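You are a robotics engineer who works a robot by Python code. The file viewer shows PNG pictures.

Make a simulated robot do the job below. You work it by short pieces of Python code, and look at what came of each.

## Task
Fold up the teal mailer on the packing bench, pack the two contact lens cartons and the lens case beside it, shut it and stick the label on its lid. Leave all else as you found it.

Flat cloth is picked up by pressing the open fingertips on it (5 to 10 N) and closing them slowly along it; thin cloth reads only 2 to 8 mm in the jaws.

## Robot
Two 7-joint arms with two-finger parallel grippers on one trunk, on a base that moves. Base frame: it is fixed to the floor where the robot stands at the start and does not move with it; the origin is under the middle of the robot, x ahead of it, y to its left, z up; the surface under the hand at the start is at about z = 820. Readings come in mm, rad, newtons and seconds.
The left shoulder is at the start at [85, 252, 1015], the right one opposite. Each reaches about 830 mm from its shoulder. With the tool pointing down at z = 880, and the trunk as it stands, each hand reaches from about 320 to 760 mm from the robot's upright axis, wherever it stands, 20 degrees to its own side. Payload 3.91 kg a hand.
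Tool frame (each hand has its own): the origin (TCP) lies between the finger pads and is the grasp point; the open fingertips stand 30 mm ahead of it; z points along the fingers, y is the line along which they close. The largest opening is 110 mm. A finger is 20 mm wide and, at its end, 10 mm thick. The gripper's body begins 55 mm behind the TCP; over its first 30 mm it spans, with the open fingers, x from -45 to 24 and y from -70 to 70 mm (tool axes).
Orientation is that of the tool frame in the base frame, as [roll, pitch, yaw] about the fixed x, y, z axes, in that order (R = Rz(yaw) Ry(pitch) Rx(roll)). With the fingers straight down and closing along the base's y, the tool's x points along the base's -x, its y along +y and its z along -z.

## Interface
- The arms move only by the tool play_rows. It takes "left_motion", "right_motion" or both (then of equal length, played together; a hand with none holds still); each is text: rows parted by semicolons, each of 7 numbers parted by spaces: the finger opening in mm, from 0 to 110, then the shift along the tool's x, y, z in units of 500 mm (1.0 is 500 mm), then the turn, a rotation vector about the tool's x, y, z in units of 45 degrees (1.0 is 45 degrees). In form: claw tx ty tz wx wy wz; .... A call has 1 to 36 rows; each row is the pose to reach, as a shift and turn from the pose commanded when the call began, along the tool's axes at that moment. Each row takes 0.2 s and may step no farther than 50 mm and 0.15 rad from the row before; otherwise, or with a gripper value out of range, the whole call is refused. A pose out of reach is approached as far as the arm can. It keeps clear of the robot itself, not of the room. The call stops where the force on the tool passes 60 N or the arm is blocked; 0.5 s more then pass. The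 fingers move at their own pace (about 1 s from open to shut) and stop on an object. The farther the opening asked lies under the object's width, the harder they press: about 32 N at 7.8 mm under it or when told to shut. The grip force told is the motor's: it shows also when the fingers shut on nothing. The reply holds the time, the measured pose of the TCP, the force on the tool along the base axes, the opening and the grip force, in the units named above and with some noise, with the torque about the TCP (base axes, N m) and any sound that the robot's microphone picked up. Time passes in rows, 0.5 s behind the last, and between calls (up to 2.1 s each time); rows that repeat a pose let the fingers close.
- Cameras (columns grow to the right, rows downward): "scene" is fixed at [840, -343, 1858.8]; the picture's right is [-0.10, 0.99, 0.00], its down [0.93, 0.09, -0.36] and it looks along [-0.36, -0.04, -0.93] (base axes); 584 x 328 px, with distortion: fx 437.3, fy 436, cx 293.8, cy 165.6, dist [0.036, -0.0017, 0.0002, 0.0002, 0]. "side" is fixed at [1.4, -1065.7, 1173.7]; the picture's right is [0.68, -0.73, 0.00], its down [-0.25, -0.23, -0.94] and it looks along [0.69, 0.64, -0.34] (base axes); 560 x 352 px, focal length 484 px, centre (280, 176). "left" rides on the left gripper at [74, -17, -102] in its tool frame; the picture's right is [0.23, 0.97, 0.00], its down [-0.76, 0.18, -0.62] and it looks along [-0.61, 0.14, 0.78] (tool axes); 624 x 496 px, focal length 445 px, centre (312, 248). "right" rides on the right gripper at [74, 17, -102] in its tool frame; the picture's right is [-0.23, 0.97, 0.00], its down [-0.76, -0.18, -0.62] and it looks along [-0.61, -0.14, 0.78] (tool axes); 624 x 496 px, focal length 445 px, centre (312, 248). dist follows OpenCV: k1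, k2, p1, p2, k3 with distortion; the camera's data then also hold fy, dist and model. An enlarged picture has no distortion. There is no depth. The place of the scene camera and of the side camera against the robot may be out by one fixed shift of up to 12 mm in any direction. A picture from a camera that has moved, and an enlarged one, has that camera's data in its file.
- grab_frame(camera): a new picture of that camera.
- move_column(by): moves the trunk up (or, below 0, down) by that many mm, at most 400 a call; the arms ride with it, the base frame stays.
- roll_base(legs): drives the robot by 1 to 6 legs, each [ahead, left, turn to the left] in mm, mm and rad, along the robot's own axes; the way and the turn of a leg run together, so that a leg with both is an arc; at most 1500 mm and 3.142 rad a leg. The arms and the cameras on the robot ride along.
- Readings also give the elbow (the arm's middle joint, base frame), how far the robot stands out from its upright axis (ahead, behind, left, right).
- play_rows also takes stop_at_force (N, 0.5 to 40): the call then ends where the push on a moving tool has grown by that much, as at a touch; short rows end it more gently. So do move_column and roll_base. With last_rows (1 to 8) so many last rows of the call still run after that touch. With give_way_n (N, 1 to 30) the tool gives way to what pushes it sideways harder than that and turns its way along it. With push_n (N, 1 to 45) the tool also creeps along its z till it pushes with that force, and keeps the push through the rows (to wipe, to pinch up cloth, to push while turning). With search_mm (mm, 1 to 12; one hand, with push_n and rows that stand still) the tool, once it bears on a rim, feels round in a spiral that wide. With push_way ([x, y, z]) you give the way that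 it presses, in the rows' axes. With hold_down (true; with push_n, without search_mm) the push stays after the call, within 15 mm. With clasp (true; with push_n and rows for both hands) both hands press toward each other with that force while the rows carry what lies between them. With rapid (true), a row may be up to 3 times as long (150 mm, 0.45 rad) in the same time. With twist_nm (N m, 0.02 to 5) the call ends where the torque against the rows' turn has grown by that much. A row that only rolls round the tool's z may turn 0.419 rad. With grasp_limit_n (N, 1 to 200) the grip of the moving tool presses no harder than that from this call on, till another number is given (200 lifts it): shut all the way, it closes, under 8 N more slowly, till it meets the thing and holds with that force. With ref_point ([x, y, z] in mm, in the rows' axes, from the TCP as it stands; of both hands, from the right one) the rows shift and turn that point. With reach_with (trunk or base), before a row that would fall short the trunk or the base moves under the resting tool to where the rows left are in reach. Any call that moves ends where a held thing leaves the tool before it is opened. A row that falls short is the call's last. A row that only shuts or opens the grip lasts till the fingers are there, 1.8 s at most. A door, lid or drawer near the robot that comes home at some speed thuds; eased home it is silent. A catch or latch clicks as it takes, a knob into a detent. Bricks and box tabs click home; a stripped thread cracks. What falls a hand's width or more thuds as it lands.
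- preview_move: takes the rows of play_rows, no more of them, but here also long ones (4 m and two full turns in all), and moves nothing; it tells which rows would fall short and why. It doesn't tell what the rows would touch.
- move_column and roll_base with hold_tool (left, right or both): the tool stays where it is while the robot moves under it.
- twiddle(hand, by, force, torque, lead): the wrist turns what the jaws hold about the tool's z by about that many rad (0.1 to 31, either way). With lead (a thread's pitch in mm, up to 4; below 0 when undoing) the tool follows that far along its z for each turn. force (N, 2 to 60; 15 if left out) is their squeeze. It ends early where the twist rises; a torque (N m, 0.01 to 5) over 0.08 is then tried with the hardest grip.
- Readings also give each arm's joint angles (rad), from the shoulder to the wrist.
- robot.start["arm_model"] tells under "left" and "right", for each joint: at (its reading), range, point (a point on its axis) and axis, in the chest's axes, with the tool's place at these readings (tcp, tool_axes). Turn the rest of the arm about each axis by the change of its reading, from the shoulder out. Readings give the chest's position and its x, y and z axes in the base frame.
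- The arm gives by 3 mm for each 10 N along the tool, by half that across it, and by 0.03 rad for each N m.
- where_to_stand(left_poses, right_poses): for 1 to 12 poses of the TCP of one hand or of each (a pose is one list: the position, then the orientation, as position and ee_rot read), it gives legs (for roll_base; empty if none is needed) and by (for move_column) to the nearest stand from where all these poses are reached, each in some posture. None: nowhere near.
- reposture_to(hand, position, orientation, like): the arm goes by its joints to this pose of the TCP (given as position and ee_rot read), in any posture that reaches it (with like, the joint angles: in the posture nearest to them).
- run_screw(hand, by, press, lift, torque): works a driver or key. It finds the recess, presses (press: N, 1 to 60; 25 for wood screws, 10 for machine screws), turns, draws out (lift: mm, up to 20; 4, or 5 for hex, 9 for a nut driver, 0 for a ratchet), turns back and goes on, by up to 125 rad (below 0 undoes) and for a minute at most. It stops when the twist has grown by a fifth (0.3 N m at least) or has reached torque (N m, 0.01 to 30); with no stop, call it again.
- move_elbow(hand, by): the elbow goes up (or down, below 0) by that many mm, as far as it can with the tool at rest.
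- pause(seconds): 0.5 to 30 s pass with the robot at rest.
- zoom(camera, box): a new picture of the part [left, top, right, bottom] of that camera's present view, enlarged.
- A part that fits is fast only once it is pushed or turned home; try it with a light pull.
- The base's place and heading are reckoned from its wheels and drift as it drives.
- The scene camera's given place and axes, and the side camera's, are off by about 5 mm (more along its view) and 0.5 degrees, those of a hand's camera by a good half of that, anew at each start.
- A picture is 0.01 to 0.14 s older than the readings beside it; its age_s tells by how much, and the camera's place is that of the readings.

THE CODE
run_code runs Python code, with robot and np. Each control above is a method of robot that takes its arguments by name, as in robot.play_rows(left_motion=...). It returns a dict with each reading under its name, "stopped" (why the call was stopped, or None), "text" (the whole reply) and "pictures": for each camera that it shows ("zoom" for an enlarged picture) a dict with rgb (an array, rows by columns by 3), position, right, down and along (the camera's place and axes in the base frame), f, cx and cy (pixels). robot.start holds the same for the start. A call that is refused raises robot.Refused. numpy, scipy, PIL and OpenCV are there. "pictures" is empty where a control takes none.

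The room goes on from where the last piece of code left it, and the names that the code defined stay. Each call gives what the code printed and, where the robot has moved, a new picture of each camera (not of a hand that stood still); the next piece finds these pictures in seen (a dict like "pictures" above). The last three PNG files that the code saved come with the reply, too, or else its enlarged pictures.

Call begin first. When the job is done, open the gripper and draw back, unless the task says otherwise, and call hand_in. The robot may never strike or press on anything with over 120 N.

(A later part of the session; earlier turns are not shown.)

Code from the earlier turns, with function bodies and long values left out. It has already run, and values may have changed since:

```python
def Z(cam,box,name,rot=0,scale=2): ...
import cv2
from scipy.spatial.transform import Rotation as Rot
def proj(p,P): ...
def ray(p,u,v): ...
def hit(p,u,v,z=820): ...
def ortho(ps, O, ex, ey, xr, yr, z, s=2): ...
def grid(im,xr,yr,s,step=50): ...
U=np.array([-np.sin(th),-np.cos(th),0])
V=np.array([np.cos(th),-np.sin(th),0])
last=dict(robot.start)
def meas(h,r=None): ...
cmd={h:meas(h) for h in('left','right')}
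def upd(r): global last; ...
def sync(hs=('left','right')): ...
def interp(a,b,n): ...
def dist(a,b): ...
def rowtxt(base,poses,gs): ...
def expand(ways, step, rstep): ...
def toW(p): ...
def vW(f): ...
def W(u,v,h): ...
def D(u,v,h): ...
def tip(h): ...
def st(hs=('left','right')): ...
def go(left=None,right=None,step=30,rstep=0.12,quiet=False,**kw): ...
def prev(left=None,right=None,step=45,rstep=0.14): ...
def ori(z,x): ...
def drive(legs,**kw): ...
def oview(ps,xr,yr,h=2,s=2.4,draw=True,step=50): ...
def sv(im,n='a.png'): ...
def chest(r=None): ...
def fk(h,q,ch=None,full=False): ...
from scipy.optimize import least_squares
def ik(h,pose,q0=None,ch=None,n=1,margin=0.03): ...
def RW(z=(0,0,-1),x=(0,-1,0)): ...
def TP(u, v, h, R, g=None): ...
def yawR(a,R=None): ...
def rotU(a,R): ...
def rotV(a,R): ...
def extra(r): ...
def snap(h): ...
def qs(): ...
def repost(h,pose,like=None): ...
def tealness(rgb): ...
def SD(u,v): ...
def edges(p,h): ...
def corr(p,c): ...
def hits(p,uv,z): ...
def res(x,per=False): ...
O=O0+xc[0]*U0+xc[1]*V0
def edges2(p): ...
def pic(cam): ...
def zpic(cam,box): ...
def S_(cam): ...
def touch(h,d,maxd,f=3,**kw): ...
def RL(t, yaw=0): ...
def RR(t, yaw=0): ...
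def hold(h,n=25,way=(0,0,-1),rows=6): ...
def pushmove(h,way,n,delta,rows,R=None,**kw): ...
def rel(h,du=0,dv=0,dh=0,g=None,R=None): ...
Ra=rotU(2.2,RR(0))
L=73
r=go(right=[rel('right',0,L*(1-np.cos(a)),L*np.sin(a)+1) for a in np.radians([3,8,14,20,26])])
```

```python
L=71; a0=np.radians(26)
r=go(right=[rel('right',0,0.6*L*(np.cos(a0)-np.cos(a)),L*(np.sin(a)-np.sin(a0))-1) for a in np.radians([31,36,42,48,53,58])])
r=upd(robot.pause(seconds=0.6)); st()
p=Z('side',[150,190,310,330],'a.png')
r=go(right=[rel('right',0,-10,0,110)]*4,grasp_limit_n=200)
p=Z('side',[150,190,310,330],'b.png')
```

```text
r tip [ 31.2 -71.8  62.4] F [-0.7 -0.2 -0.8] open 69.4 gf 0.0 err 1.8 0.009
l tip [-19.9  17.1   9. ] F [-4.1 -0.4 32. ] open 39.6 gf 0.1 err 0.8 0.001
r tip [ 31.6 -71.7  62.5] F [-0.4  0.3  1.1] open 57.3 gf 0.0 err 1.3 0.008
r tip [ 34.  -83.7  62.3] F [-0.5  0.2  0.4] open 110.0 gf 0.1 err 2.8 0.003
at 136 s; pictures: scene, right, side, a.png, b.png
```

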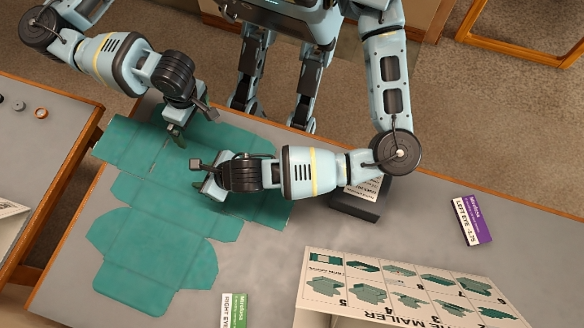

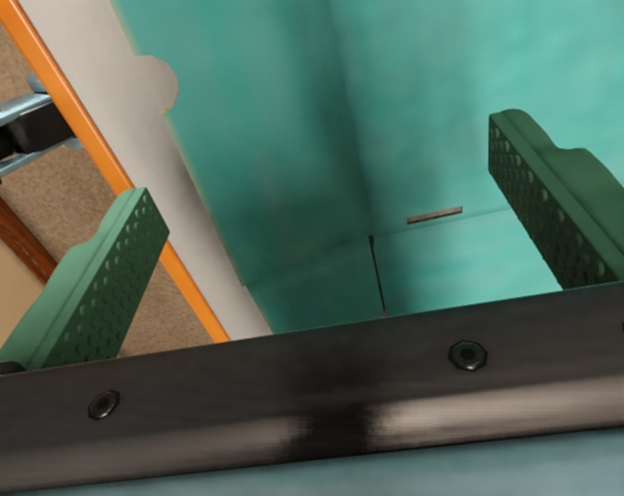

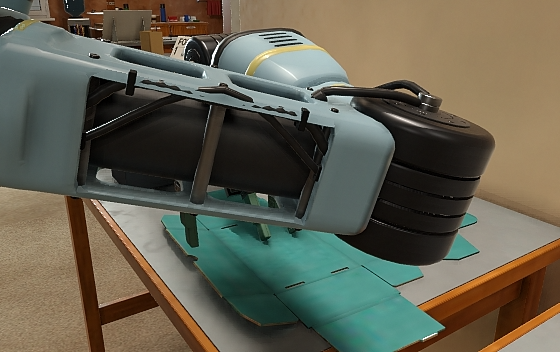

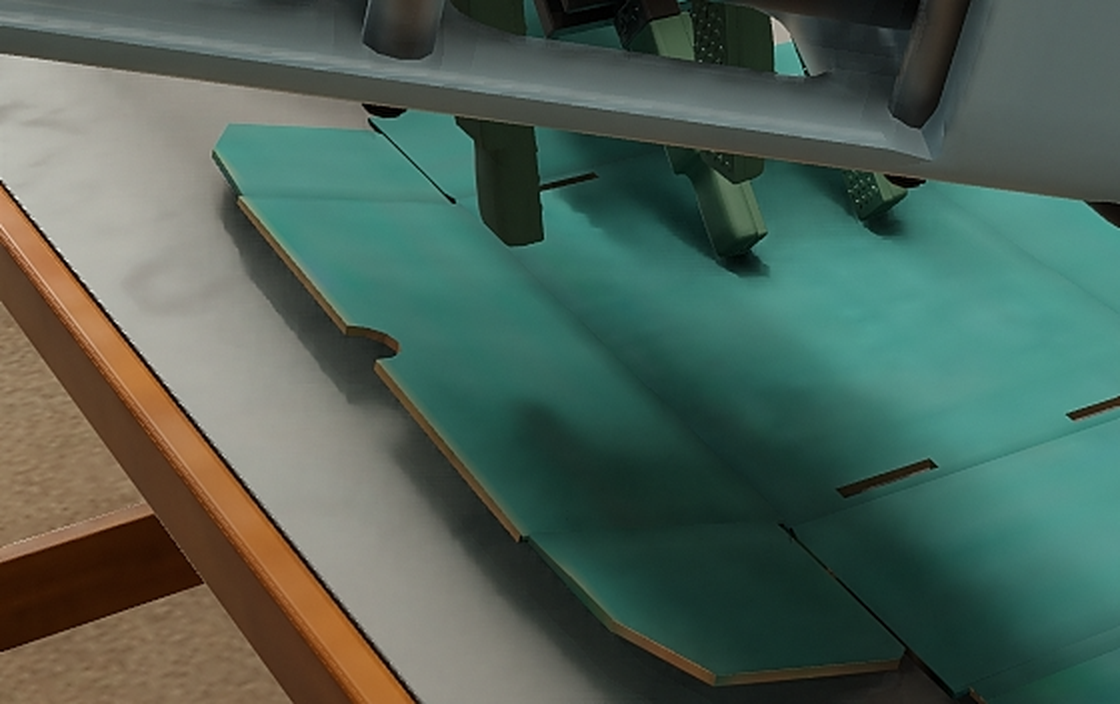

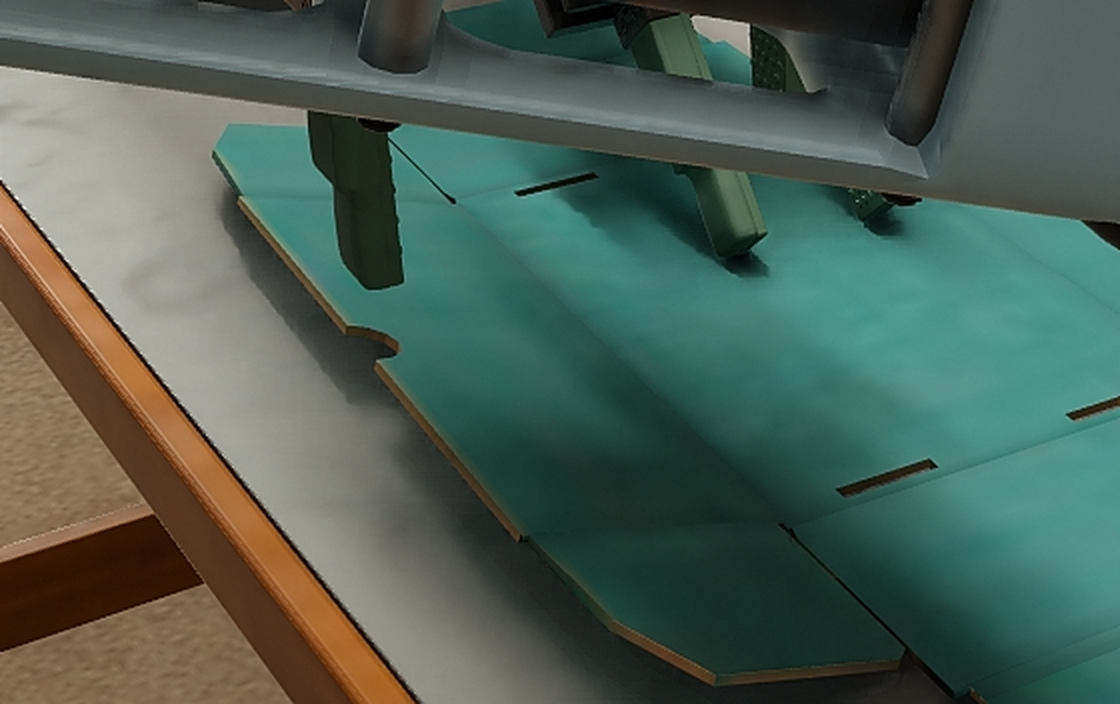

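```python
k=0.994
def mir(P): return [(-x,y) for x,y in P]
def sym(P): return P+mir(P)[::-1]
PAN={} # name:(parent,hinge point,axis,polygon)
PAN['base']=(None,None,None,sym([(109,-70),(109,70.5)]))
PAN['F']=('base',(0,-70),(-1,0),sym([(106,-70),(106,-143.5),(10,-143.5),(7,-136),(0,-133.5)]))
PAN['B']=('base',(0,70.5),(1,0),sym([(106,70.5),(106,146)]))
PAN['lid']=('B',(0,146),(1,0),sym([(98,146),(98,282)]))
PAN['tuck']=('lid',(0,282),(1,0),sym([(93,282),(93,330),(91,338),(86,344),(80,348),(72,350)]))
for s,n in((1,'r'),(-1,'l')):
    f=(lambda P:P) if s==1 else mir
    PAN['eF'+n]=('F',(s*106,0),(0,-s),f([(106,-141.5),(148,-139),(171.5,-126),(171.5,-76),(167,-72.5),(106,-72.5)]))
    PAN['eB'+n]=('B',(s*106,0),(0,-s),f([(106,73),(167,73),(171.5,77),(171.5,128),(146,141),(106,144)]))
    PAN['S'+n]=('base',(s*109,0),(0,-s),f([(109,-70.5),(185.5,-70.5),(185.5,71),(109,71)]))
    PAN['sp'+n]=('S'+n,(s*185.5,0),(0,-s),f([(185.5,-66.5),(191.5,-66.3),(191.5,66.8),(185.5,67)]))
    PAN['I'+n]=('sp'+n,(s*191.5,0),(0,-s),f([(191.5,-66.3),(265.5,-64),(265.5,-49),(268.5,-47),(268.5,-25),(265.5,-23),(265.5,23),(268.5,25),(268.5,47),(265.5,49),(265.5,64),(191.5,66.8)]))
    PAN['d'+n]=('lid',(s*97.5,0),(0,-s),f([(98,149),(110,151),(125,159),(140,173),(153,189),(164,206),(164,251),(98,275)]))
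M={n:0. for n in PAN if n!='base'}; M.update(u=0.,v=0.,yaw=0.,h=1.0)
def frames(M):
    T={}; a=np.radians(M['yaw']); 
    T['base']=(np.array([[np.cos(a),-np.sin(a),0],[np.sin(a),np.cos(a),0],[0,0,1]]),np.array([M['u'],M['v'],M['h']]))
    for n,(par,hp,ax,_) in PAN.items():
        if par is None: continue
        R,t=T[par]; hp=np.array([hp[0]*k,hp[1]*k,0]); Ri=Rot.from_rotvec(np.array([ax[0],ax[1],0])*np.radians(M[n])).as_matrix()
        T[n]=(R@Ri,t+R@(hp-Ri@hp))
    return T
def MP(n,x,y,z=0,M_=None):
    R,t=frames(M_ or M)[n]; return R@np.array([x*k,y*k,z])+t
def WW(P):
    P=np.asarray(P,float); return O+P[...,0:1]*U+P[...,1:2]*V+P[...,2:3]*np.array([0,0,1.])
def overlay(p,name=None,M_=None,scale=2,only=None,pts=()):
    im=cv2.resize(p['rgb'],None,fx=scale,fy=scale,interpolation=cv2.INTER_CUBIC); T=frames(M_ or M)
    for n,(_,_,_,poly) in PAN.items():
        if only and n not in only: continue
        R,t=T[n]; P=np.array([[x*k,y*k,0] for x,y in poly])@R.T+t
        uv,z=proj(p,WW(P))
        for i in range(len(P)):
            j=(i+1)%len(P)
            if z[i]>10 and z[j]>10 and np.abs(uv[[i,j]]).max()<1e4:
                cv2.line(im,tuple(np.round(uv[i]*scale*4).astype(int).tolist()),tuple(np.round(uv[j]*scale*4).astype(int).tolist()),(255,0,255),1,cv2.LINE_AA,2)
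    for P in pts:
        uv,z=proj(p,WW(P)); cv2.drawMarker(im,tuple(np.round(uv*scale).astype(int).tolist()),(255,255,0),cv2.MARKER_CROSS,10,1)
    if name: sv(im,name)
    return im
def fit(obs,free,scale=2):
    # obs: (pic,panel,x,y,px,py) px in the scaled picture
    def f(x):
        m=dict(M); m.update(zip(free,x))
        return np.concatenate([proj(p,WW(MP(n,a,b,0,m)))[0]*scale-np.array([px,py]) for p,n,a,b,px,py in obs])
    r=least_squares(f,[M[n] for n in free]); M.update(zip(free,[float(a) for a in r.x])); print({n:round(M[n],1) for n in free},'res',np.abs(r.fun).max().round(1))
M.update(F=13,v=1.5,yaw=1.0)
ps=zpic('side',[150,190,450,350]); overlay(ps,'a.png')
pr=pic('right'); overlay(pr,'b.png')
pc=zpic('scene',[70,90,330,328]); overlay(pc,'c.png')
```

```text
at 136 s; pictures: a.png, b.png, c.png
```

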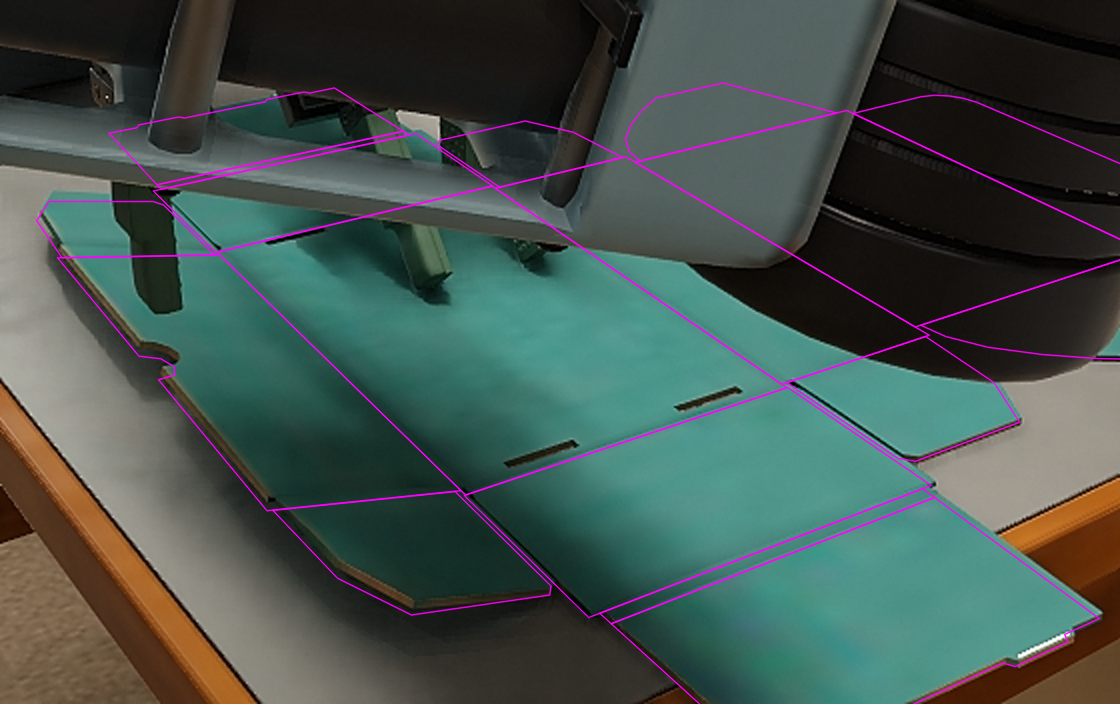

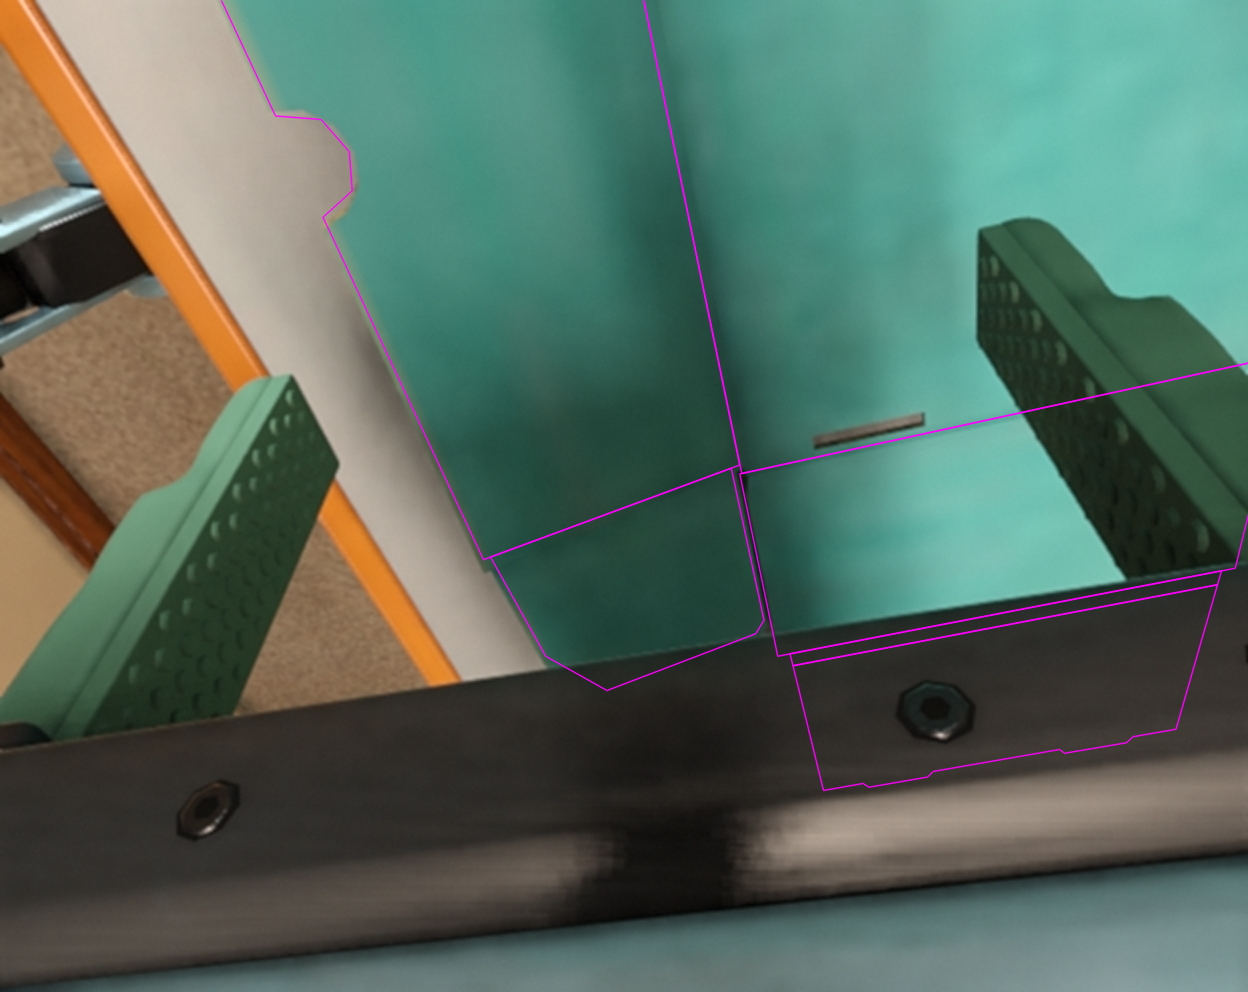

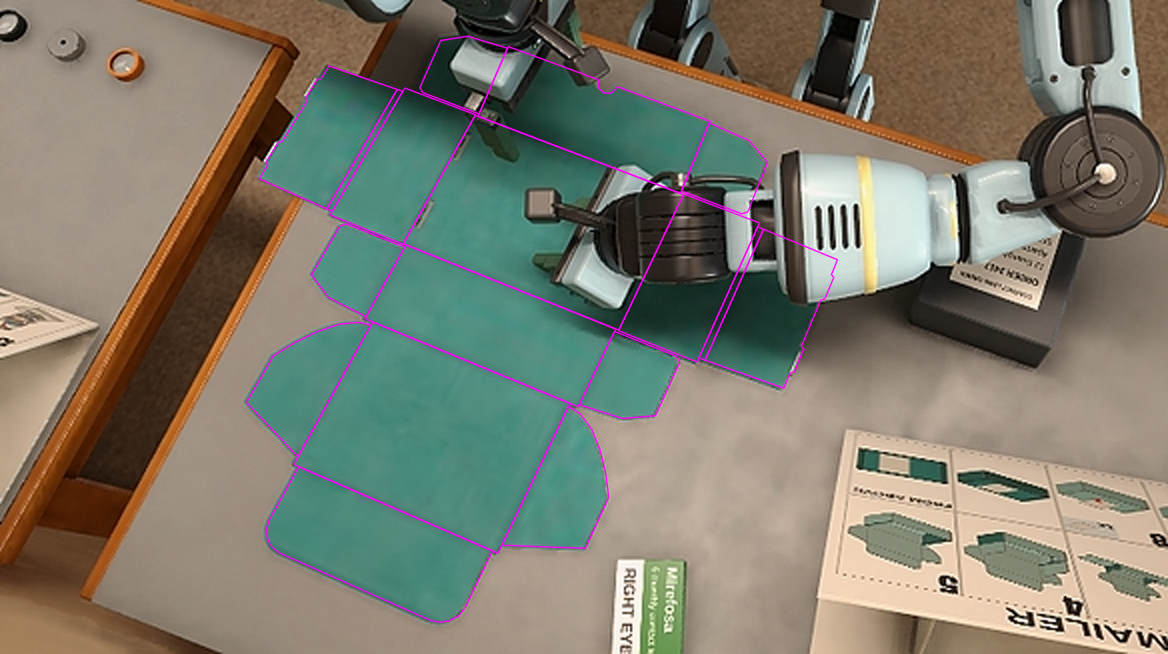

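```python
M['F']=16
vh=-67.5; L=73
go(right=[TP(45,-120,70,RW(),0),TP(45,-156,50,RW()),TP(45,-156,6,RW())])
def ft(a): 
    a=np.radians(a); return TP(45,vh-L*np.cos(a)-10,min(1+L*np.sin(a)-16,52),RW())
for seg in([16,20,25,30],[35,40,45],[50,55,60],[67,75],[82,90]):
    r=go(right=[ft(a) for a in seg],step=8)
    if r['stopped'] or np.linalg.norm(last['right_force'])>18: break
st()
overlay(zpic('side',[150,170,450,350]),'a.png',dict(M,F=90))
go(right=TP(45,-135,52,RW()))
overlay(zpic('side',[150,170,450,350]),'b.png',dict(M,F=60))
```

```text
r tip [  45.  -154.5    7.2] F [ 0.3 -0.2  0. ] open 0.0 gf 23.4 err 1.8 0.006
r tip [  45.1 -142.9   19.8] F [ 0.3 -5.  -0.3] open 0.0 gf 24.0 err 2.8 0.004
r tip [  44.2 -132.5   35.9] F [ 1.9 -6.3  1.5] open 0.0 gf 24.2 err 3.5 0.007
r tip [  45.6 -115.7   49.9] F [-0.8 -5.3 -0.4] open 0.0 gf 23.7 err 2.4 0.006
r tip [ 45.4 -98.   51.6] F [ 0.9 -4.4  0.9] open 0.0 gf 23.9 err 1.7 0.006
r tip [ 44.7 -78.2  52.3] F [-0.2 -2.5 -0.1] open 0.0 gf 24.6 err 1.0 0.008
l tip [-19.8  17.1   9. ] F [-3.7 -0.7 31.8] open 39.6 gf 0.1 err 0.9 0.001
r tip [ 44.7 -78.2  52.3] F [-0.2 -2.5 -0.1] open 0.0 gf 24.6 err 1.0 0.008
r tip [  45.3 -134.2   51.2] F [ 0.2 -0.3  0.3] open 0.0 gf 24.0 err 1.0 0.009
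at 146 s; pictures: scene, right, side, a.png, b.png
```

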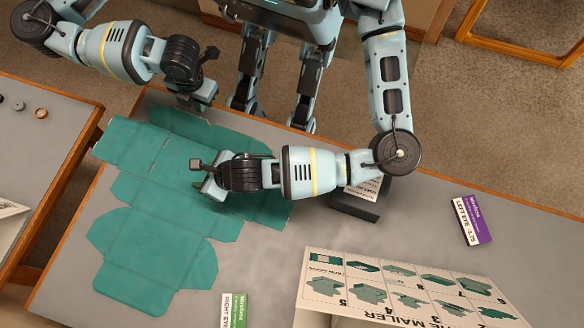

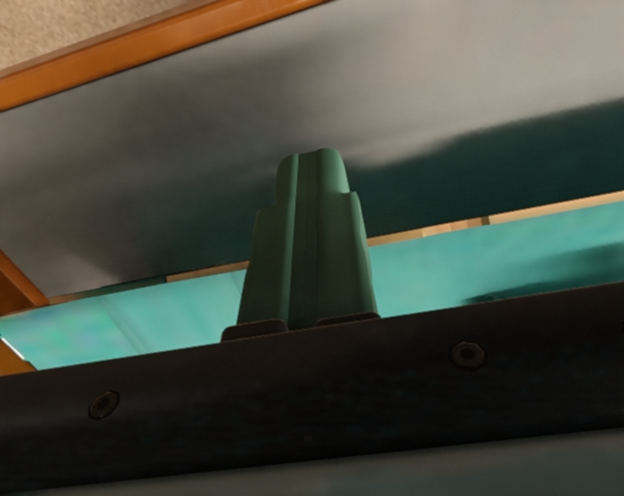

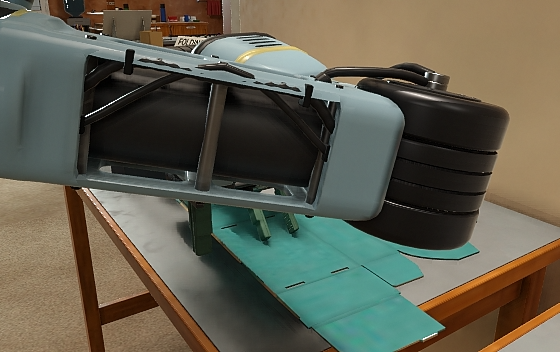

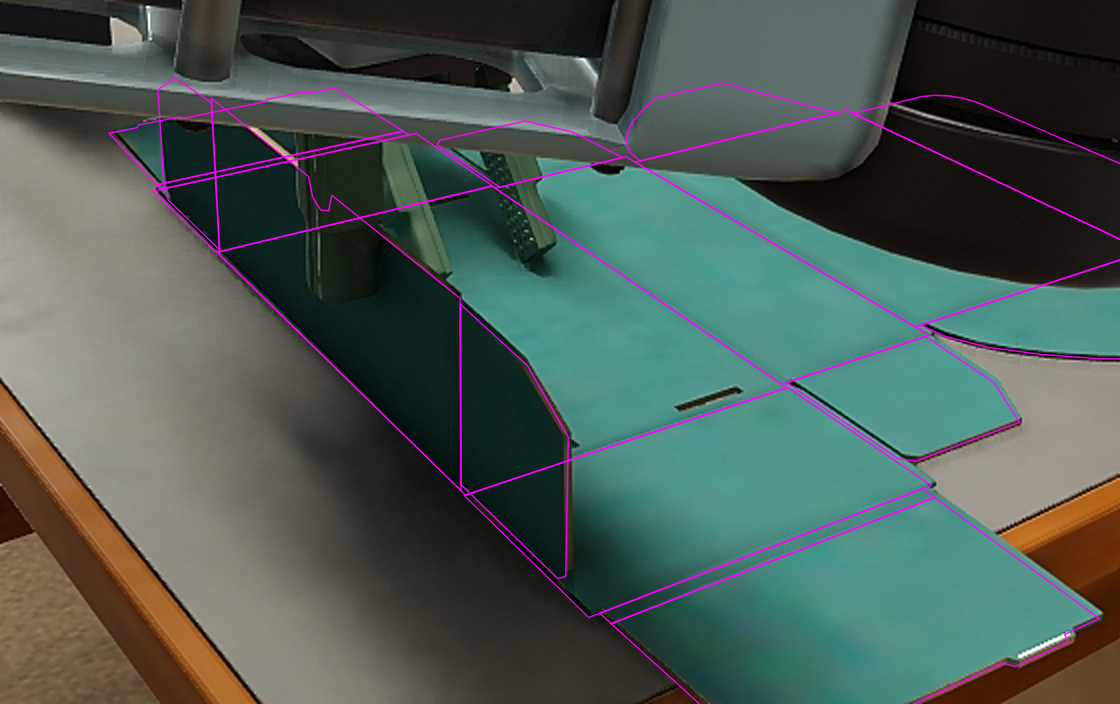

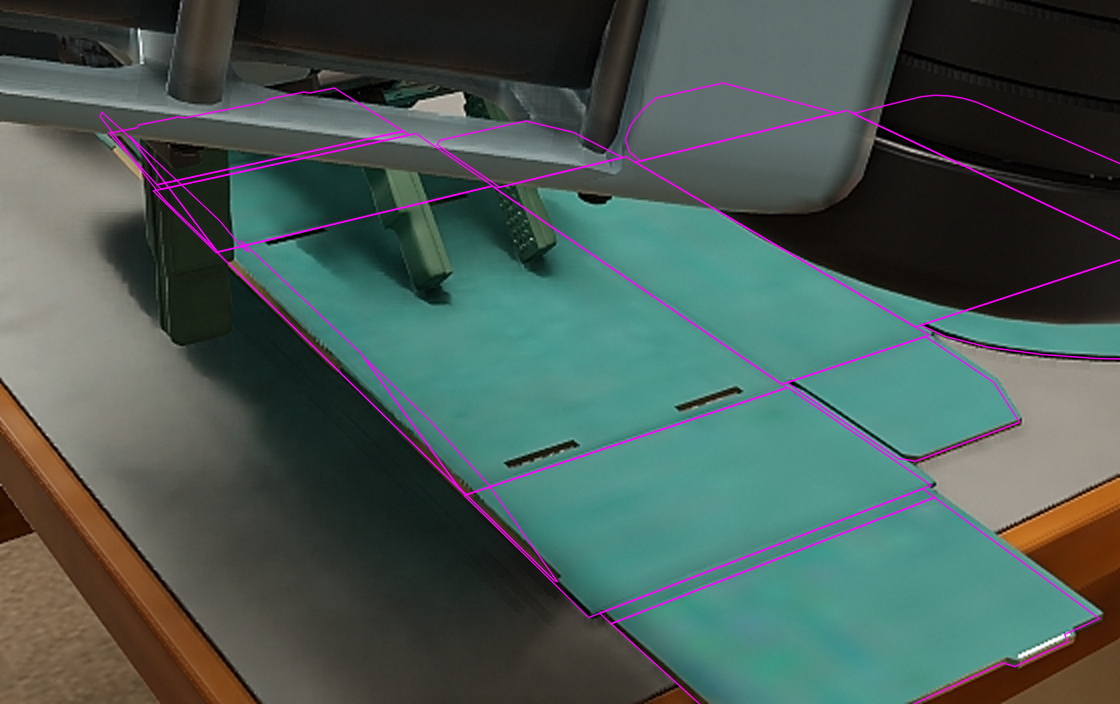

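```python
go(left=rel('left',0,0,25),step=8)
go(left=[TP(-70,32,35,RL(14),50),TP(-70,32,11,RL(14))])
touch('left',[0,0,-1],14); hold('left',32)
def ft(a,u=80,r=61):
    a_=np.radians(a)
    if a<=90: return TP(u,vh-73*np.cos(a_)-11,min(1+73*np.sin(a_)-16,r),RW())
    return TP(u,vh-r*np.cos(a_)-np.sin(a_)-10,1+r*np.sin(a_)-np.cos(a_),RW())
go(right=[TP(80,-135,45,RW())])
for seg in([50,60,70,80,90],[97,104,110],[116,122,128]):
    r=go(right=[ft(a) for a in seg],step=10)
    if r['stopped'] or np.linalg.norm(last['right_force'])>18: break
st()
overlay(zpic('side',[150,170,450,350]),'a.png',dict(M,F=128),only=['base','F','eFr'])
go(right=[ft(a) for a in (115,100,90,70)],step=10)
overlay(zpic('side',[150,170,450,350]),'b.png',dict(M,F=85),only=['base','F','eFr'])
```

```text
OFF TARGET
l tip [-20.2  16.5  17. ] F [-0.7 -0.4  0.7] open 40.2 gf 0.1 err 16.0 0.027
l tip [-20.2  16.5  17. ] F [-0.7 -0.4  0.7] open 40.2 gf 0.1 err 0.0 0.000
l tip [-70.   32.    9.9] F [ 0.  -1.   0.5] open 49.7 gf 0.1 err 1.1 0.003
  >> ["stopped in row 4 (left hand): the force on the tool changed by as much as was asked; the commanded pose now lies on the row's line, as far along as the tool got"]
STOPPED stopped in row 4 (left hand): the force on the tool changed by as much as was asked; the commanded pose now lies on the row's line, as far along as the tool got
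l tip [-70.2  32.2   5.3] F [ 1.3 -0.2 -0.3] open 49.7 gf 0.0 err 0.0 0.000
l tip [-70.1  32.2   4.8] F [-4.2 -3.6 31.9] open 50.0 gf 0.9 err 0.0 0.000
r tip [  80.4 -135.5   46.5] F [ 0.6 -0.   0. ] open 0.0 gf 23.8 err 1.7 0.006
r tip [ 80.7 -78.8  57. ] F [ 0.6 -3.  -0.2] open 0.0 gf 24.2 err 1.2 0.006
r tip [ 78.8 -57.5  59.1] F [-0.9 -3.6  0.7] open 0.0 gf 24.1 err 1.4 0.006
r tip [ 78.4 -40.9  49.6] F [-0.1 -3.2  2.6] open 0.0 gf 24.2 err 1.7 0.006
l tip [-69.8  32.6   4.8] F [-3.7 -4.3 32.1] open 50.0 gf 0.4 err 0.4 0.003
r tip [ 78.4 -40.9  49.6] F [-0.1 -3.2  2.6] open 0.0 gf 24.2 err 1.7 0.006
r tip [  79.3 -101.1   54.2] F [0.2 0.8 0.3] open 0.0 gf 24.5 err 2.4 0.010
at 159 s; pictures: scene, right, left, side, a.png, b.png
```

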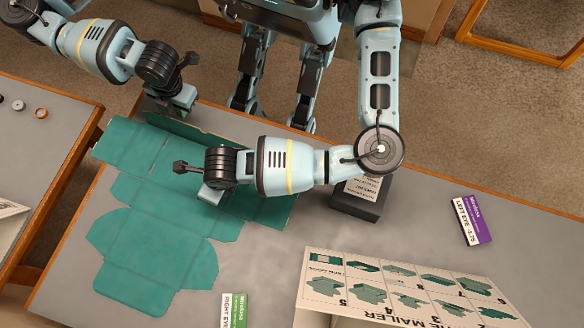

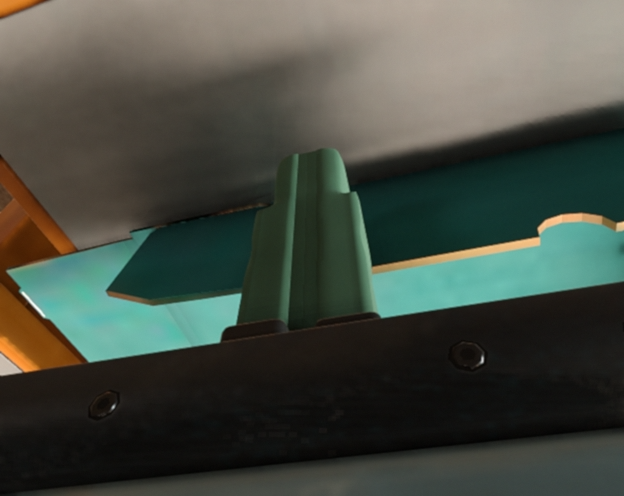

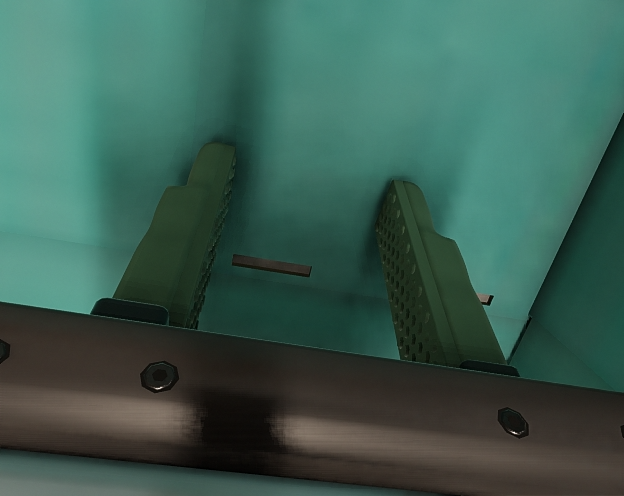

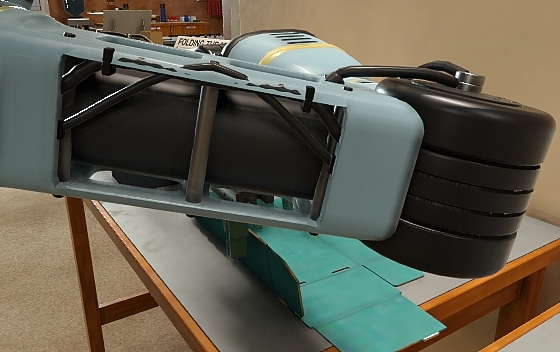

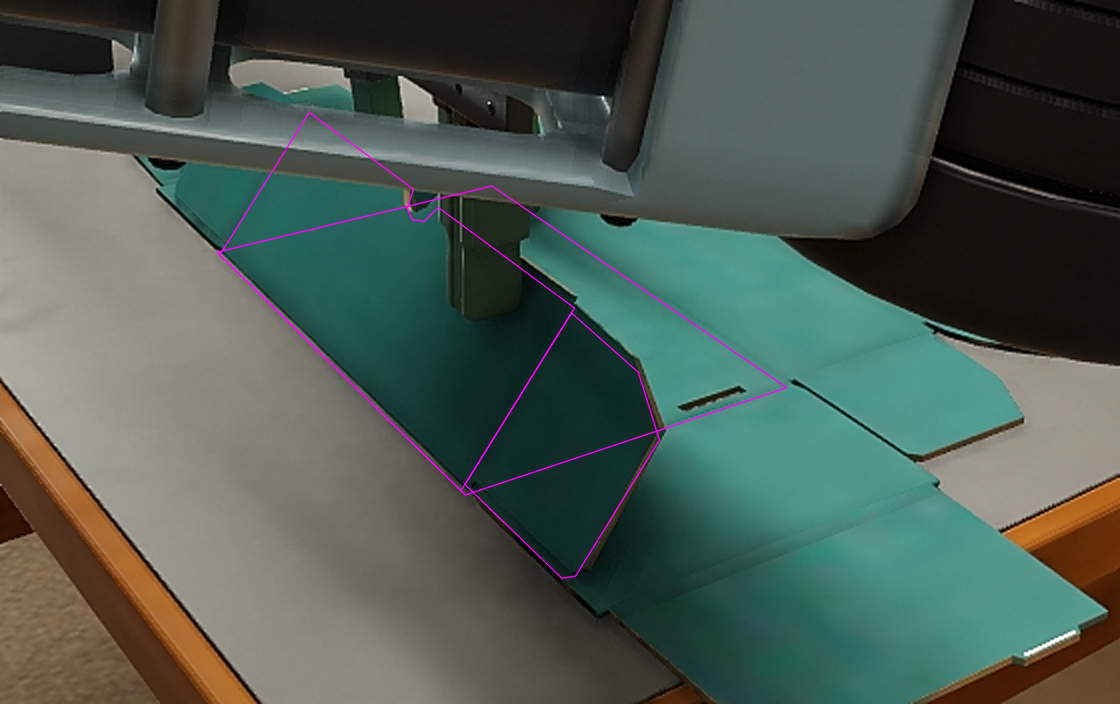

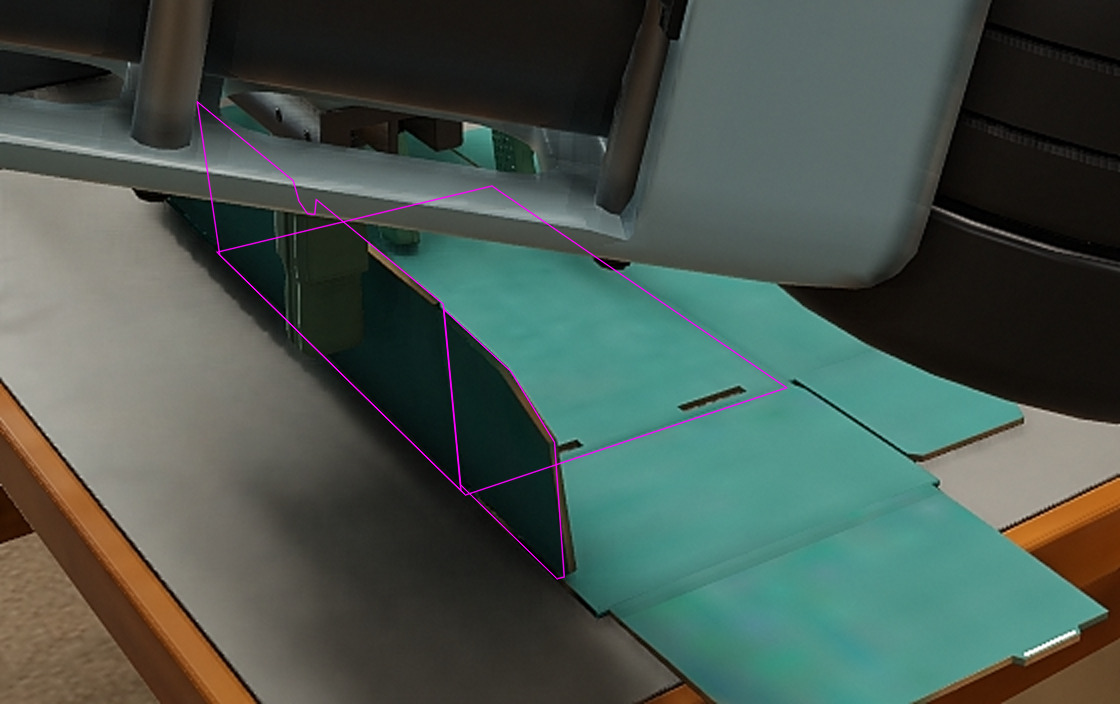

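```python
def release(h,up=35):
    p,R=cmd[h]; ways={h:[(p+np.array([0,0,up]),R)]}
    P,G=expand(ways,8,0.1); r=upd(robot.play_rows(**{h+'_motion':rowtxt(cmd[h],P[h],G[h])})); sync([h]); st([h])
r=go(right=[ft(a) for a in (90,100,110,120,127,132,137)],step=10)
overlay(zpic('side',[150,170,450,350]),'a.png',dict(M,F=135,h=2.3),only=['base','F','eFr'])
go(right=[ft(a) for a in (120,100,90,70)]+[TP(80,-110,110,RW()),TP(140,-60,130,RW(),110)],step=15)
M.update(h=2.3,F=90,v=2,yaw=1.4)
ps=zpic('side',[150,170,450,350]); overlay(ps,'b.png')
pr=pic('right'); overlay(pr,'c.png')
```

```text
r tip [ 80.4 -33.2  45. ] F [ 0.5 -3.9  2.6] open 0.0 gf 24.1 err 1.7 0.006
r tip [140.3 -60.3 129.8] F [-0.5  0.8  0.1] open 109.8 gf 0.0 err 0.5 0.009
at 166 s; pictures: scene, right, side, a.png, b.png, c.png
```

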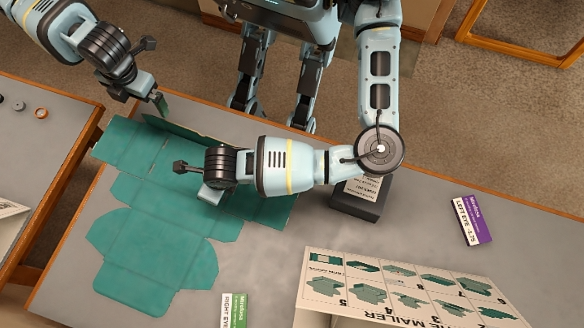

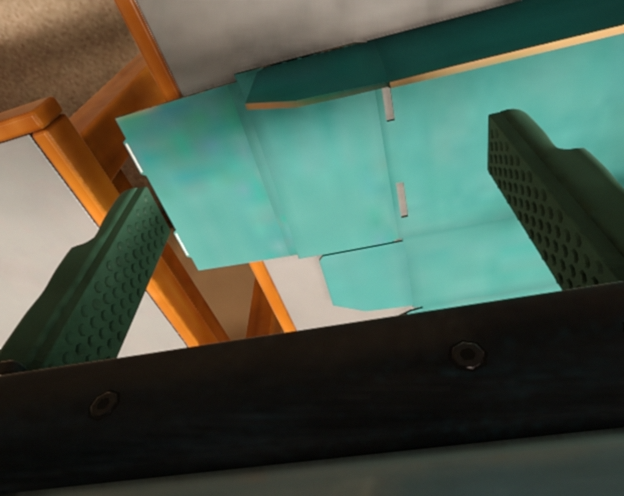

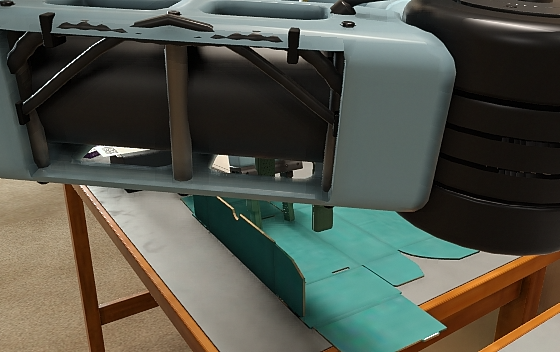

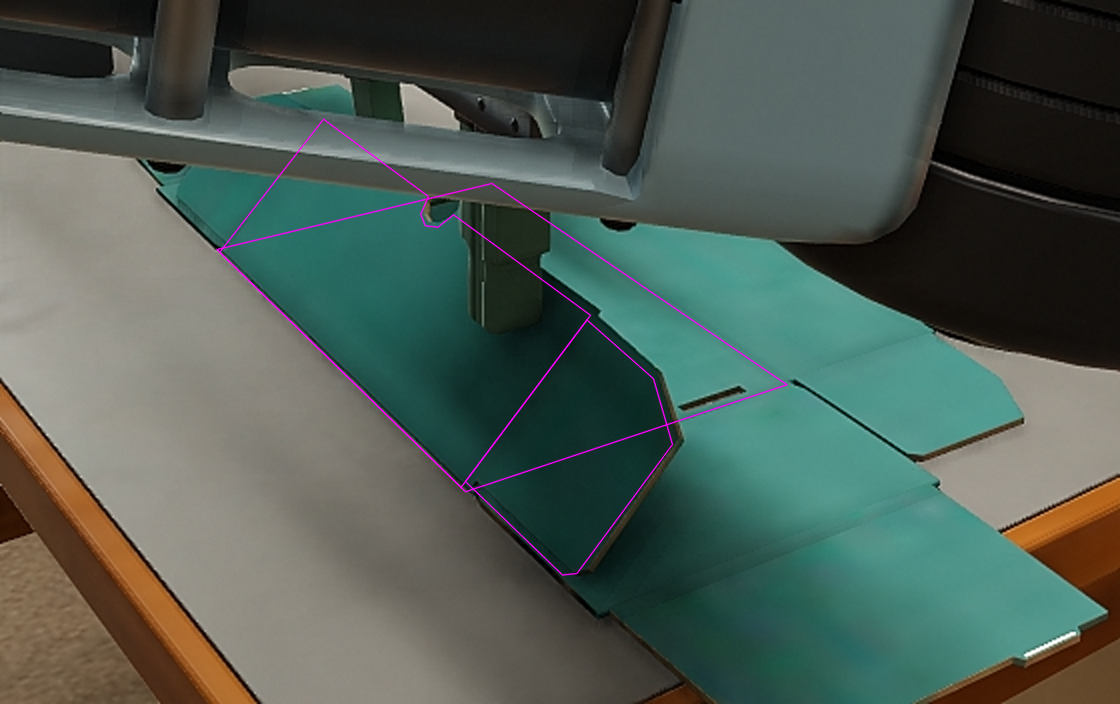

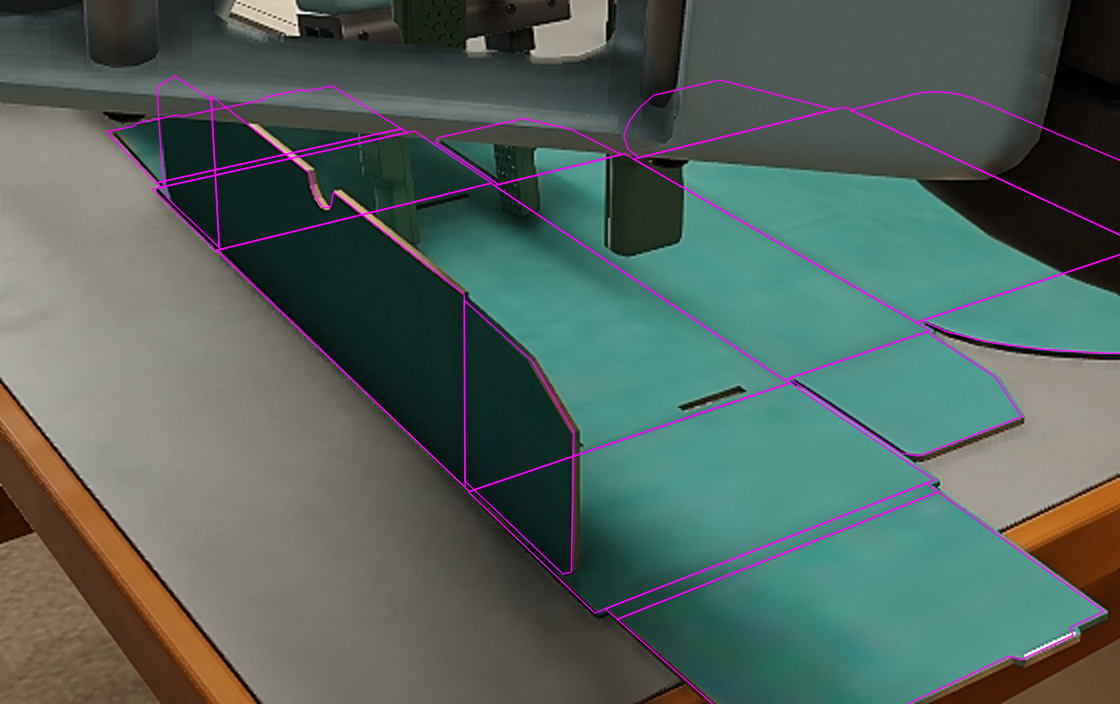

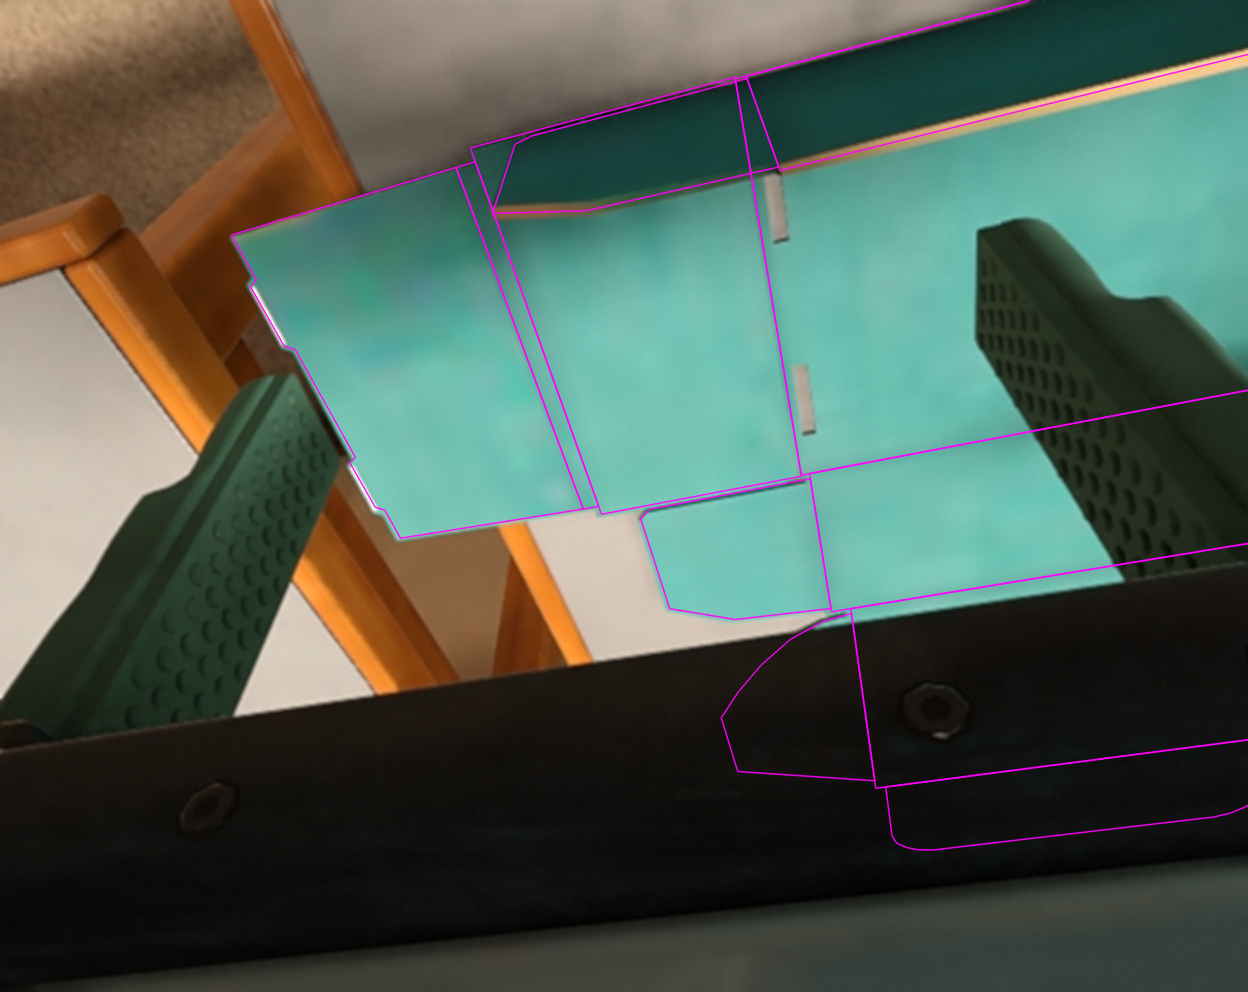

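```python
release('left',40)
go(left=[TP(-70,32,110,RL(14))])
e=MP('dr',164,228); print(e)
Rp=rotV(2.2,yawR(M['yaw']))   # -u finger raised?
print(vW(Rp[:,1]).round(3))
prev(left=[TP(-30,200,60,RL(35),50),TP(-5,222,9,RL(35))])
prev(right=[TP(e[0]+6-52,e[1],60,Rp,104),TP(e[0]+6-52,e[1],2,Rp,104)])
```

```text
l tip [-68.4  31.8  27.1] F [0.6 0.4 0.5] open 50.2 gf 0.2 err 0.0 0.000
l tip [-71.2  31.6 111.6] F [-0.1 -0.1  0.2] open 50.2 gf 0.0 err 2.1 0.002
[157.43022466 232.54718399   2.3       ]
[-0.999 -0.024  0.038]
6 rows: left hand would fall short: row 6 (row 6: the arm is stretched; short by 18.0 mm and 0.0 rad; the last pose is in reach with the trunk moved by -50.0 mm; with reach_with the robot looks for a place from which the rows are in reach)
9 rows: right hand would fall short: row 8, 9 (row 8: the arm is stretched; short by 29.0 mm and 0.0 rad; the last pose is in reach with the trunk moved by -50.0 mm; with reach_with the robot looks for a place from which the rows are in reach)
at 168 s; pictures: scene, left, side
```

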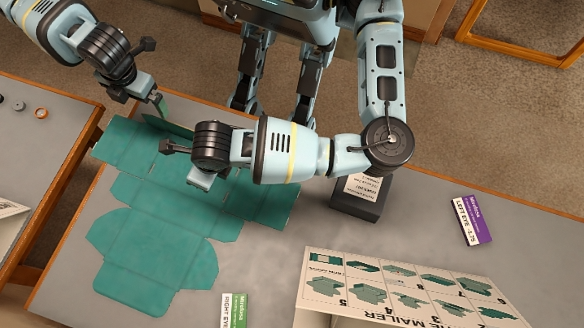

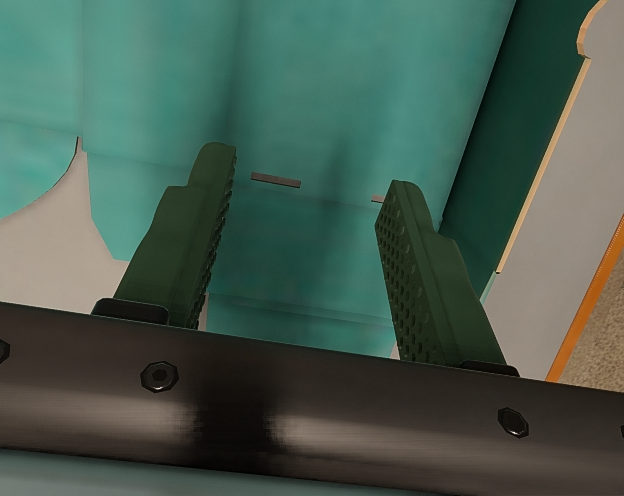

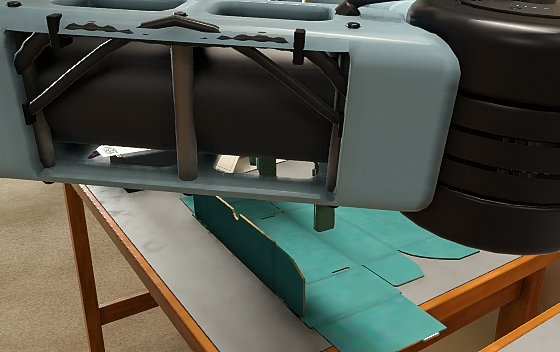

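```python
go(right=TP(200,-40,150,RW()))
go(left=[TP(-5,60,100,RL(14),90),TP(-5,60,11,RL(14))])
touch('left',[0,0,-1],14)
r=pushmove('left',(0,0,-1),10,(0,0,0),4)
r=pushmove('left',(0,0,-1),10,(-10,-70,0),14)
release('left',40)
go(left=[TP(-60,60,120,RL(14),110)])
M.update(u=-10,v=-68)
pl=pic('left'); overlay(pl,'a.png')
pr=pic('right'); overlay(pr,'b.png')
pc=zpic('scene',[70,70,330,300]); overlay(pc,'c.png')
```

```text
r tip [199.7 -39.  151.2] F [-0.1 -0.   0. ] open 109.8 gf 0.1 err 1.5 0.010
l tip [-4.9 60.6 12.3] F [0.5 0.1 0.1] open 90.0 gf 0.1 err 1.4 0.002
  >> ["stopped in row 4 (left hand): the force on the tool changed by as much as was asked; the commanded pose now lies on the row's line, as far along as the tool got"]
STOPPED stopped in row 4 (left hand): the force on the tool changed by as much as was asked; the commanded pose now lies on the row's line, as far along as the tool got
l tip [-4.8 60.2  5.4] F [-1.  -0.6  0. ] open 90.0 gf 0.1 err 0.0 0.000
l tip [-4.8 60.1  5.1] F [-1.4 -1.  10.8] open 90.0 gf 0.2 err 0.0 0.000
l tip [-14.6  -7.    5. ] F [-1.   3.6 12. ] open 89.7 gf 0.1 err 0.0 0.000
l tip [-14.6  -9.9  38.2] F [ 0.3 -0.9 -0.1] open 90.2 gf 0.0 err 0.0 0.000
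l tip [-58.8  59.  120.6] F [ 0.9 -0.1 -0.6] open 110.0 gf 0.0 err 1.7 0.001
at 180 s; pictures: scene, right, left, side, a.png, b.png, c.png
```

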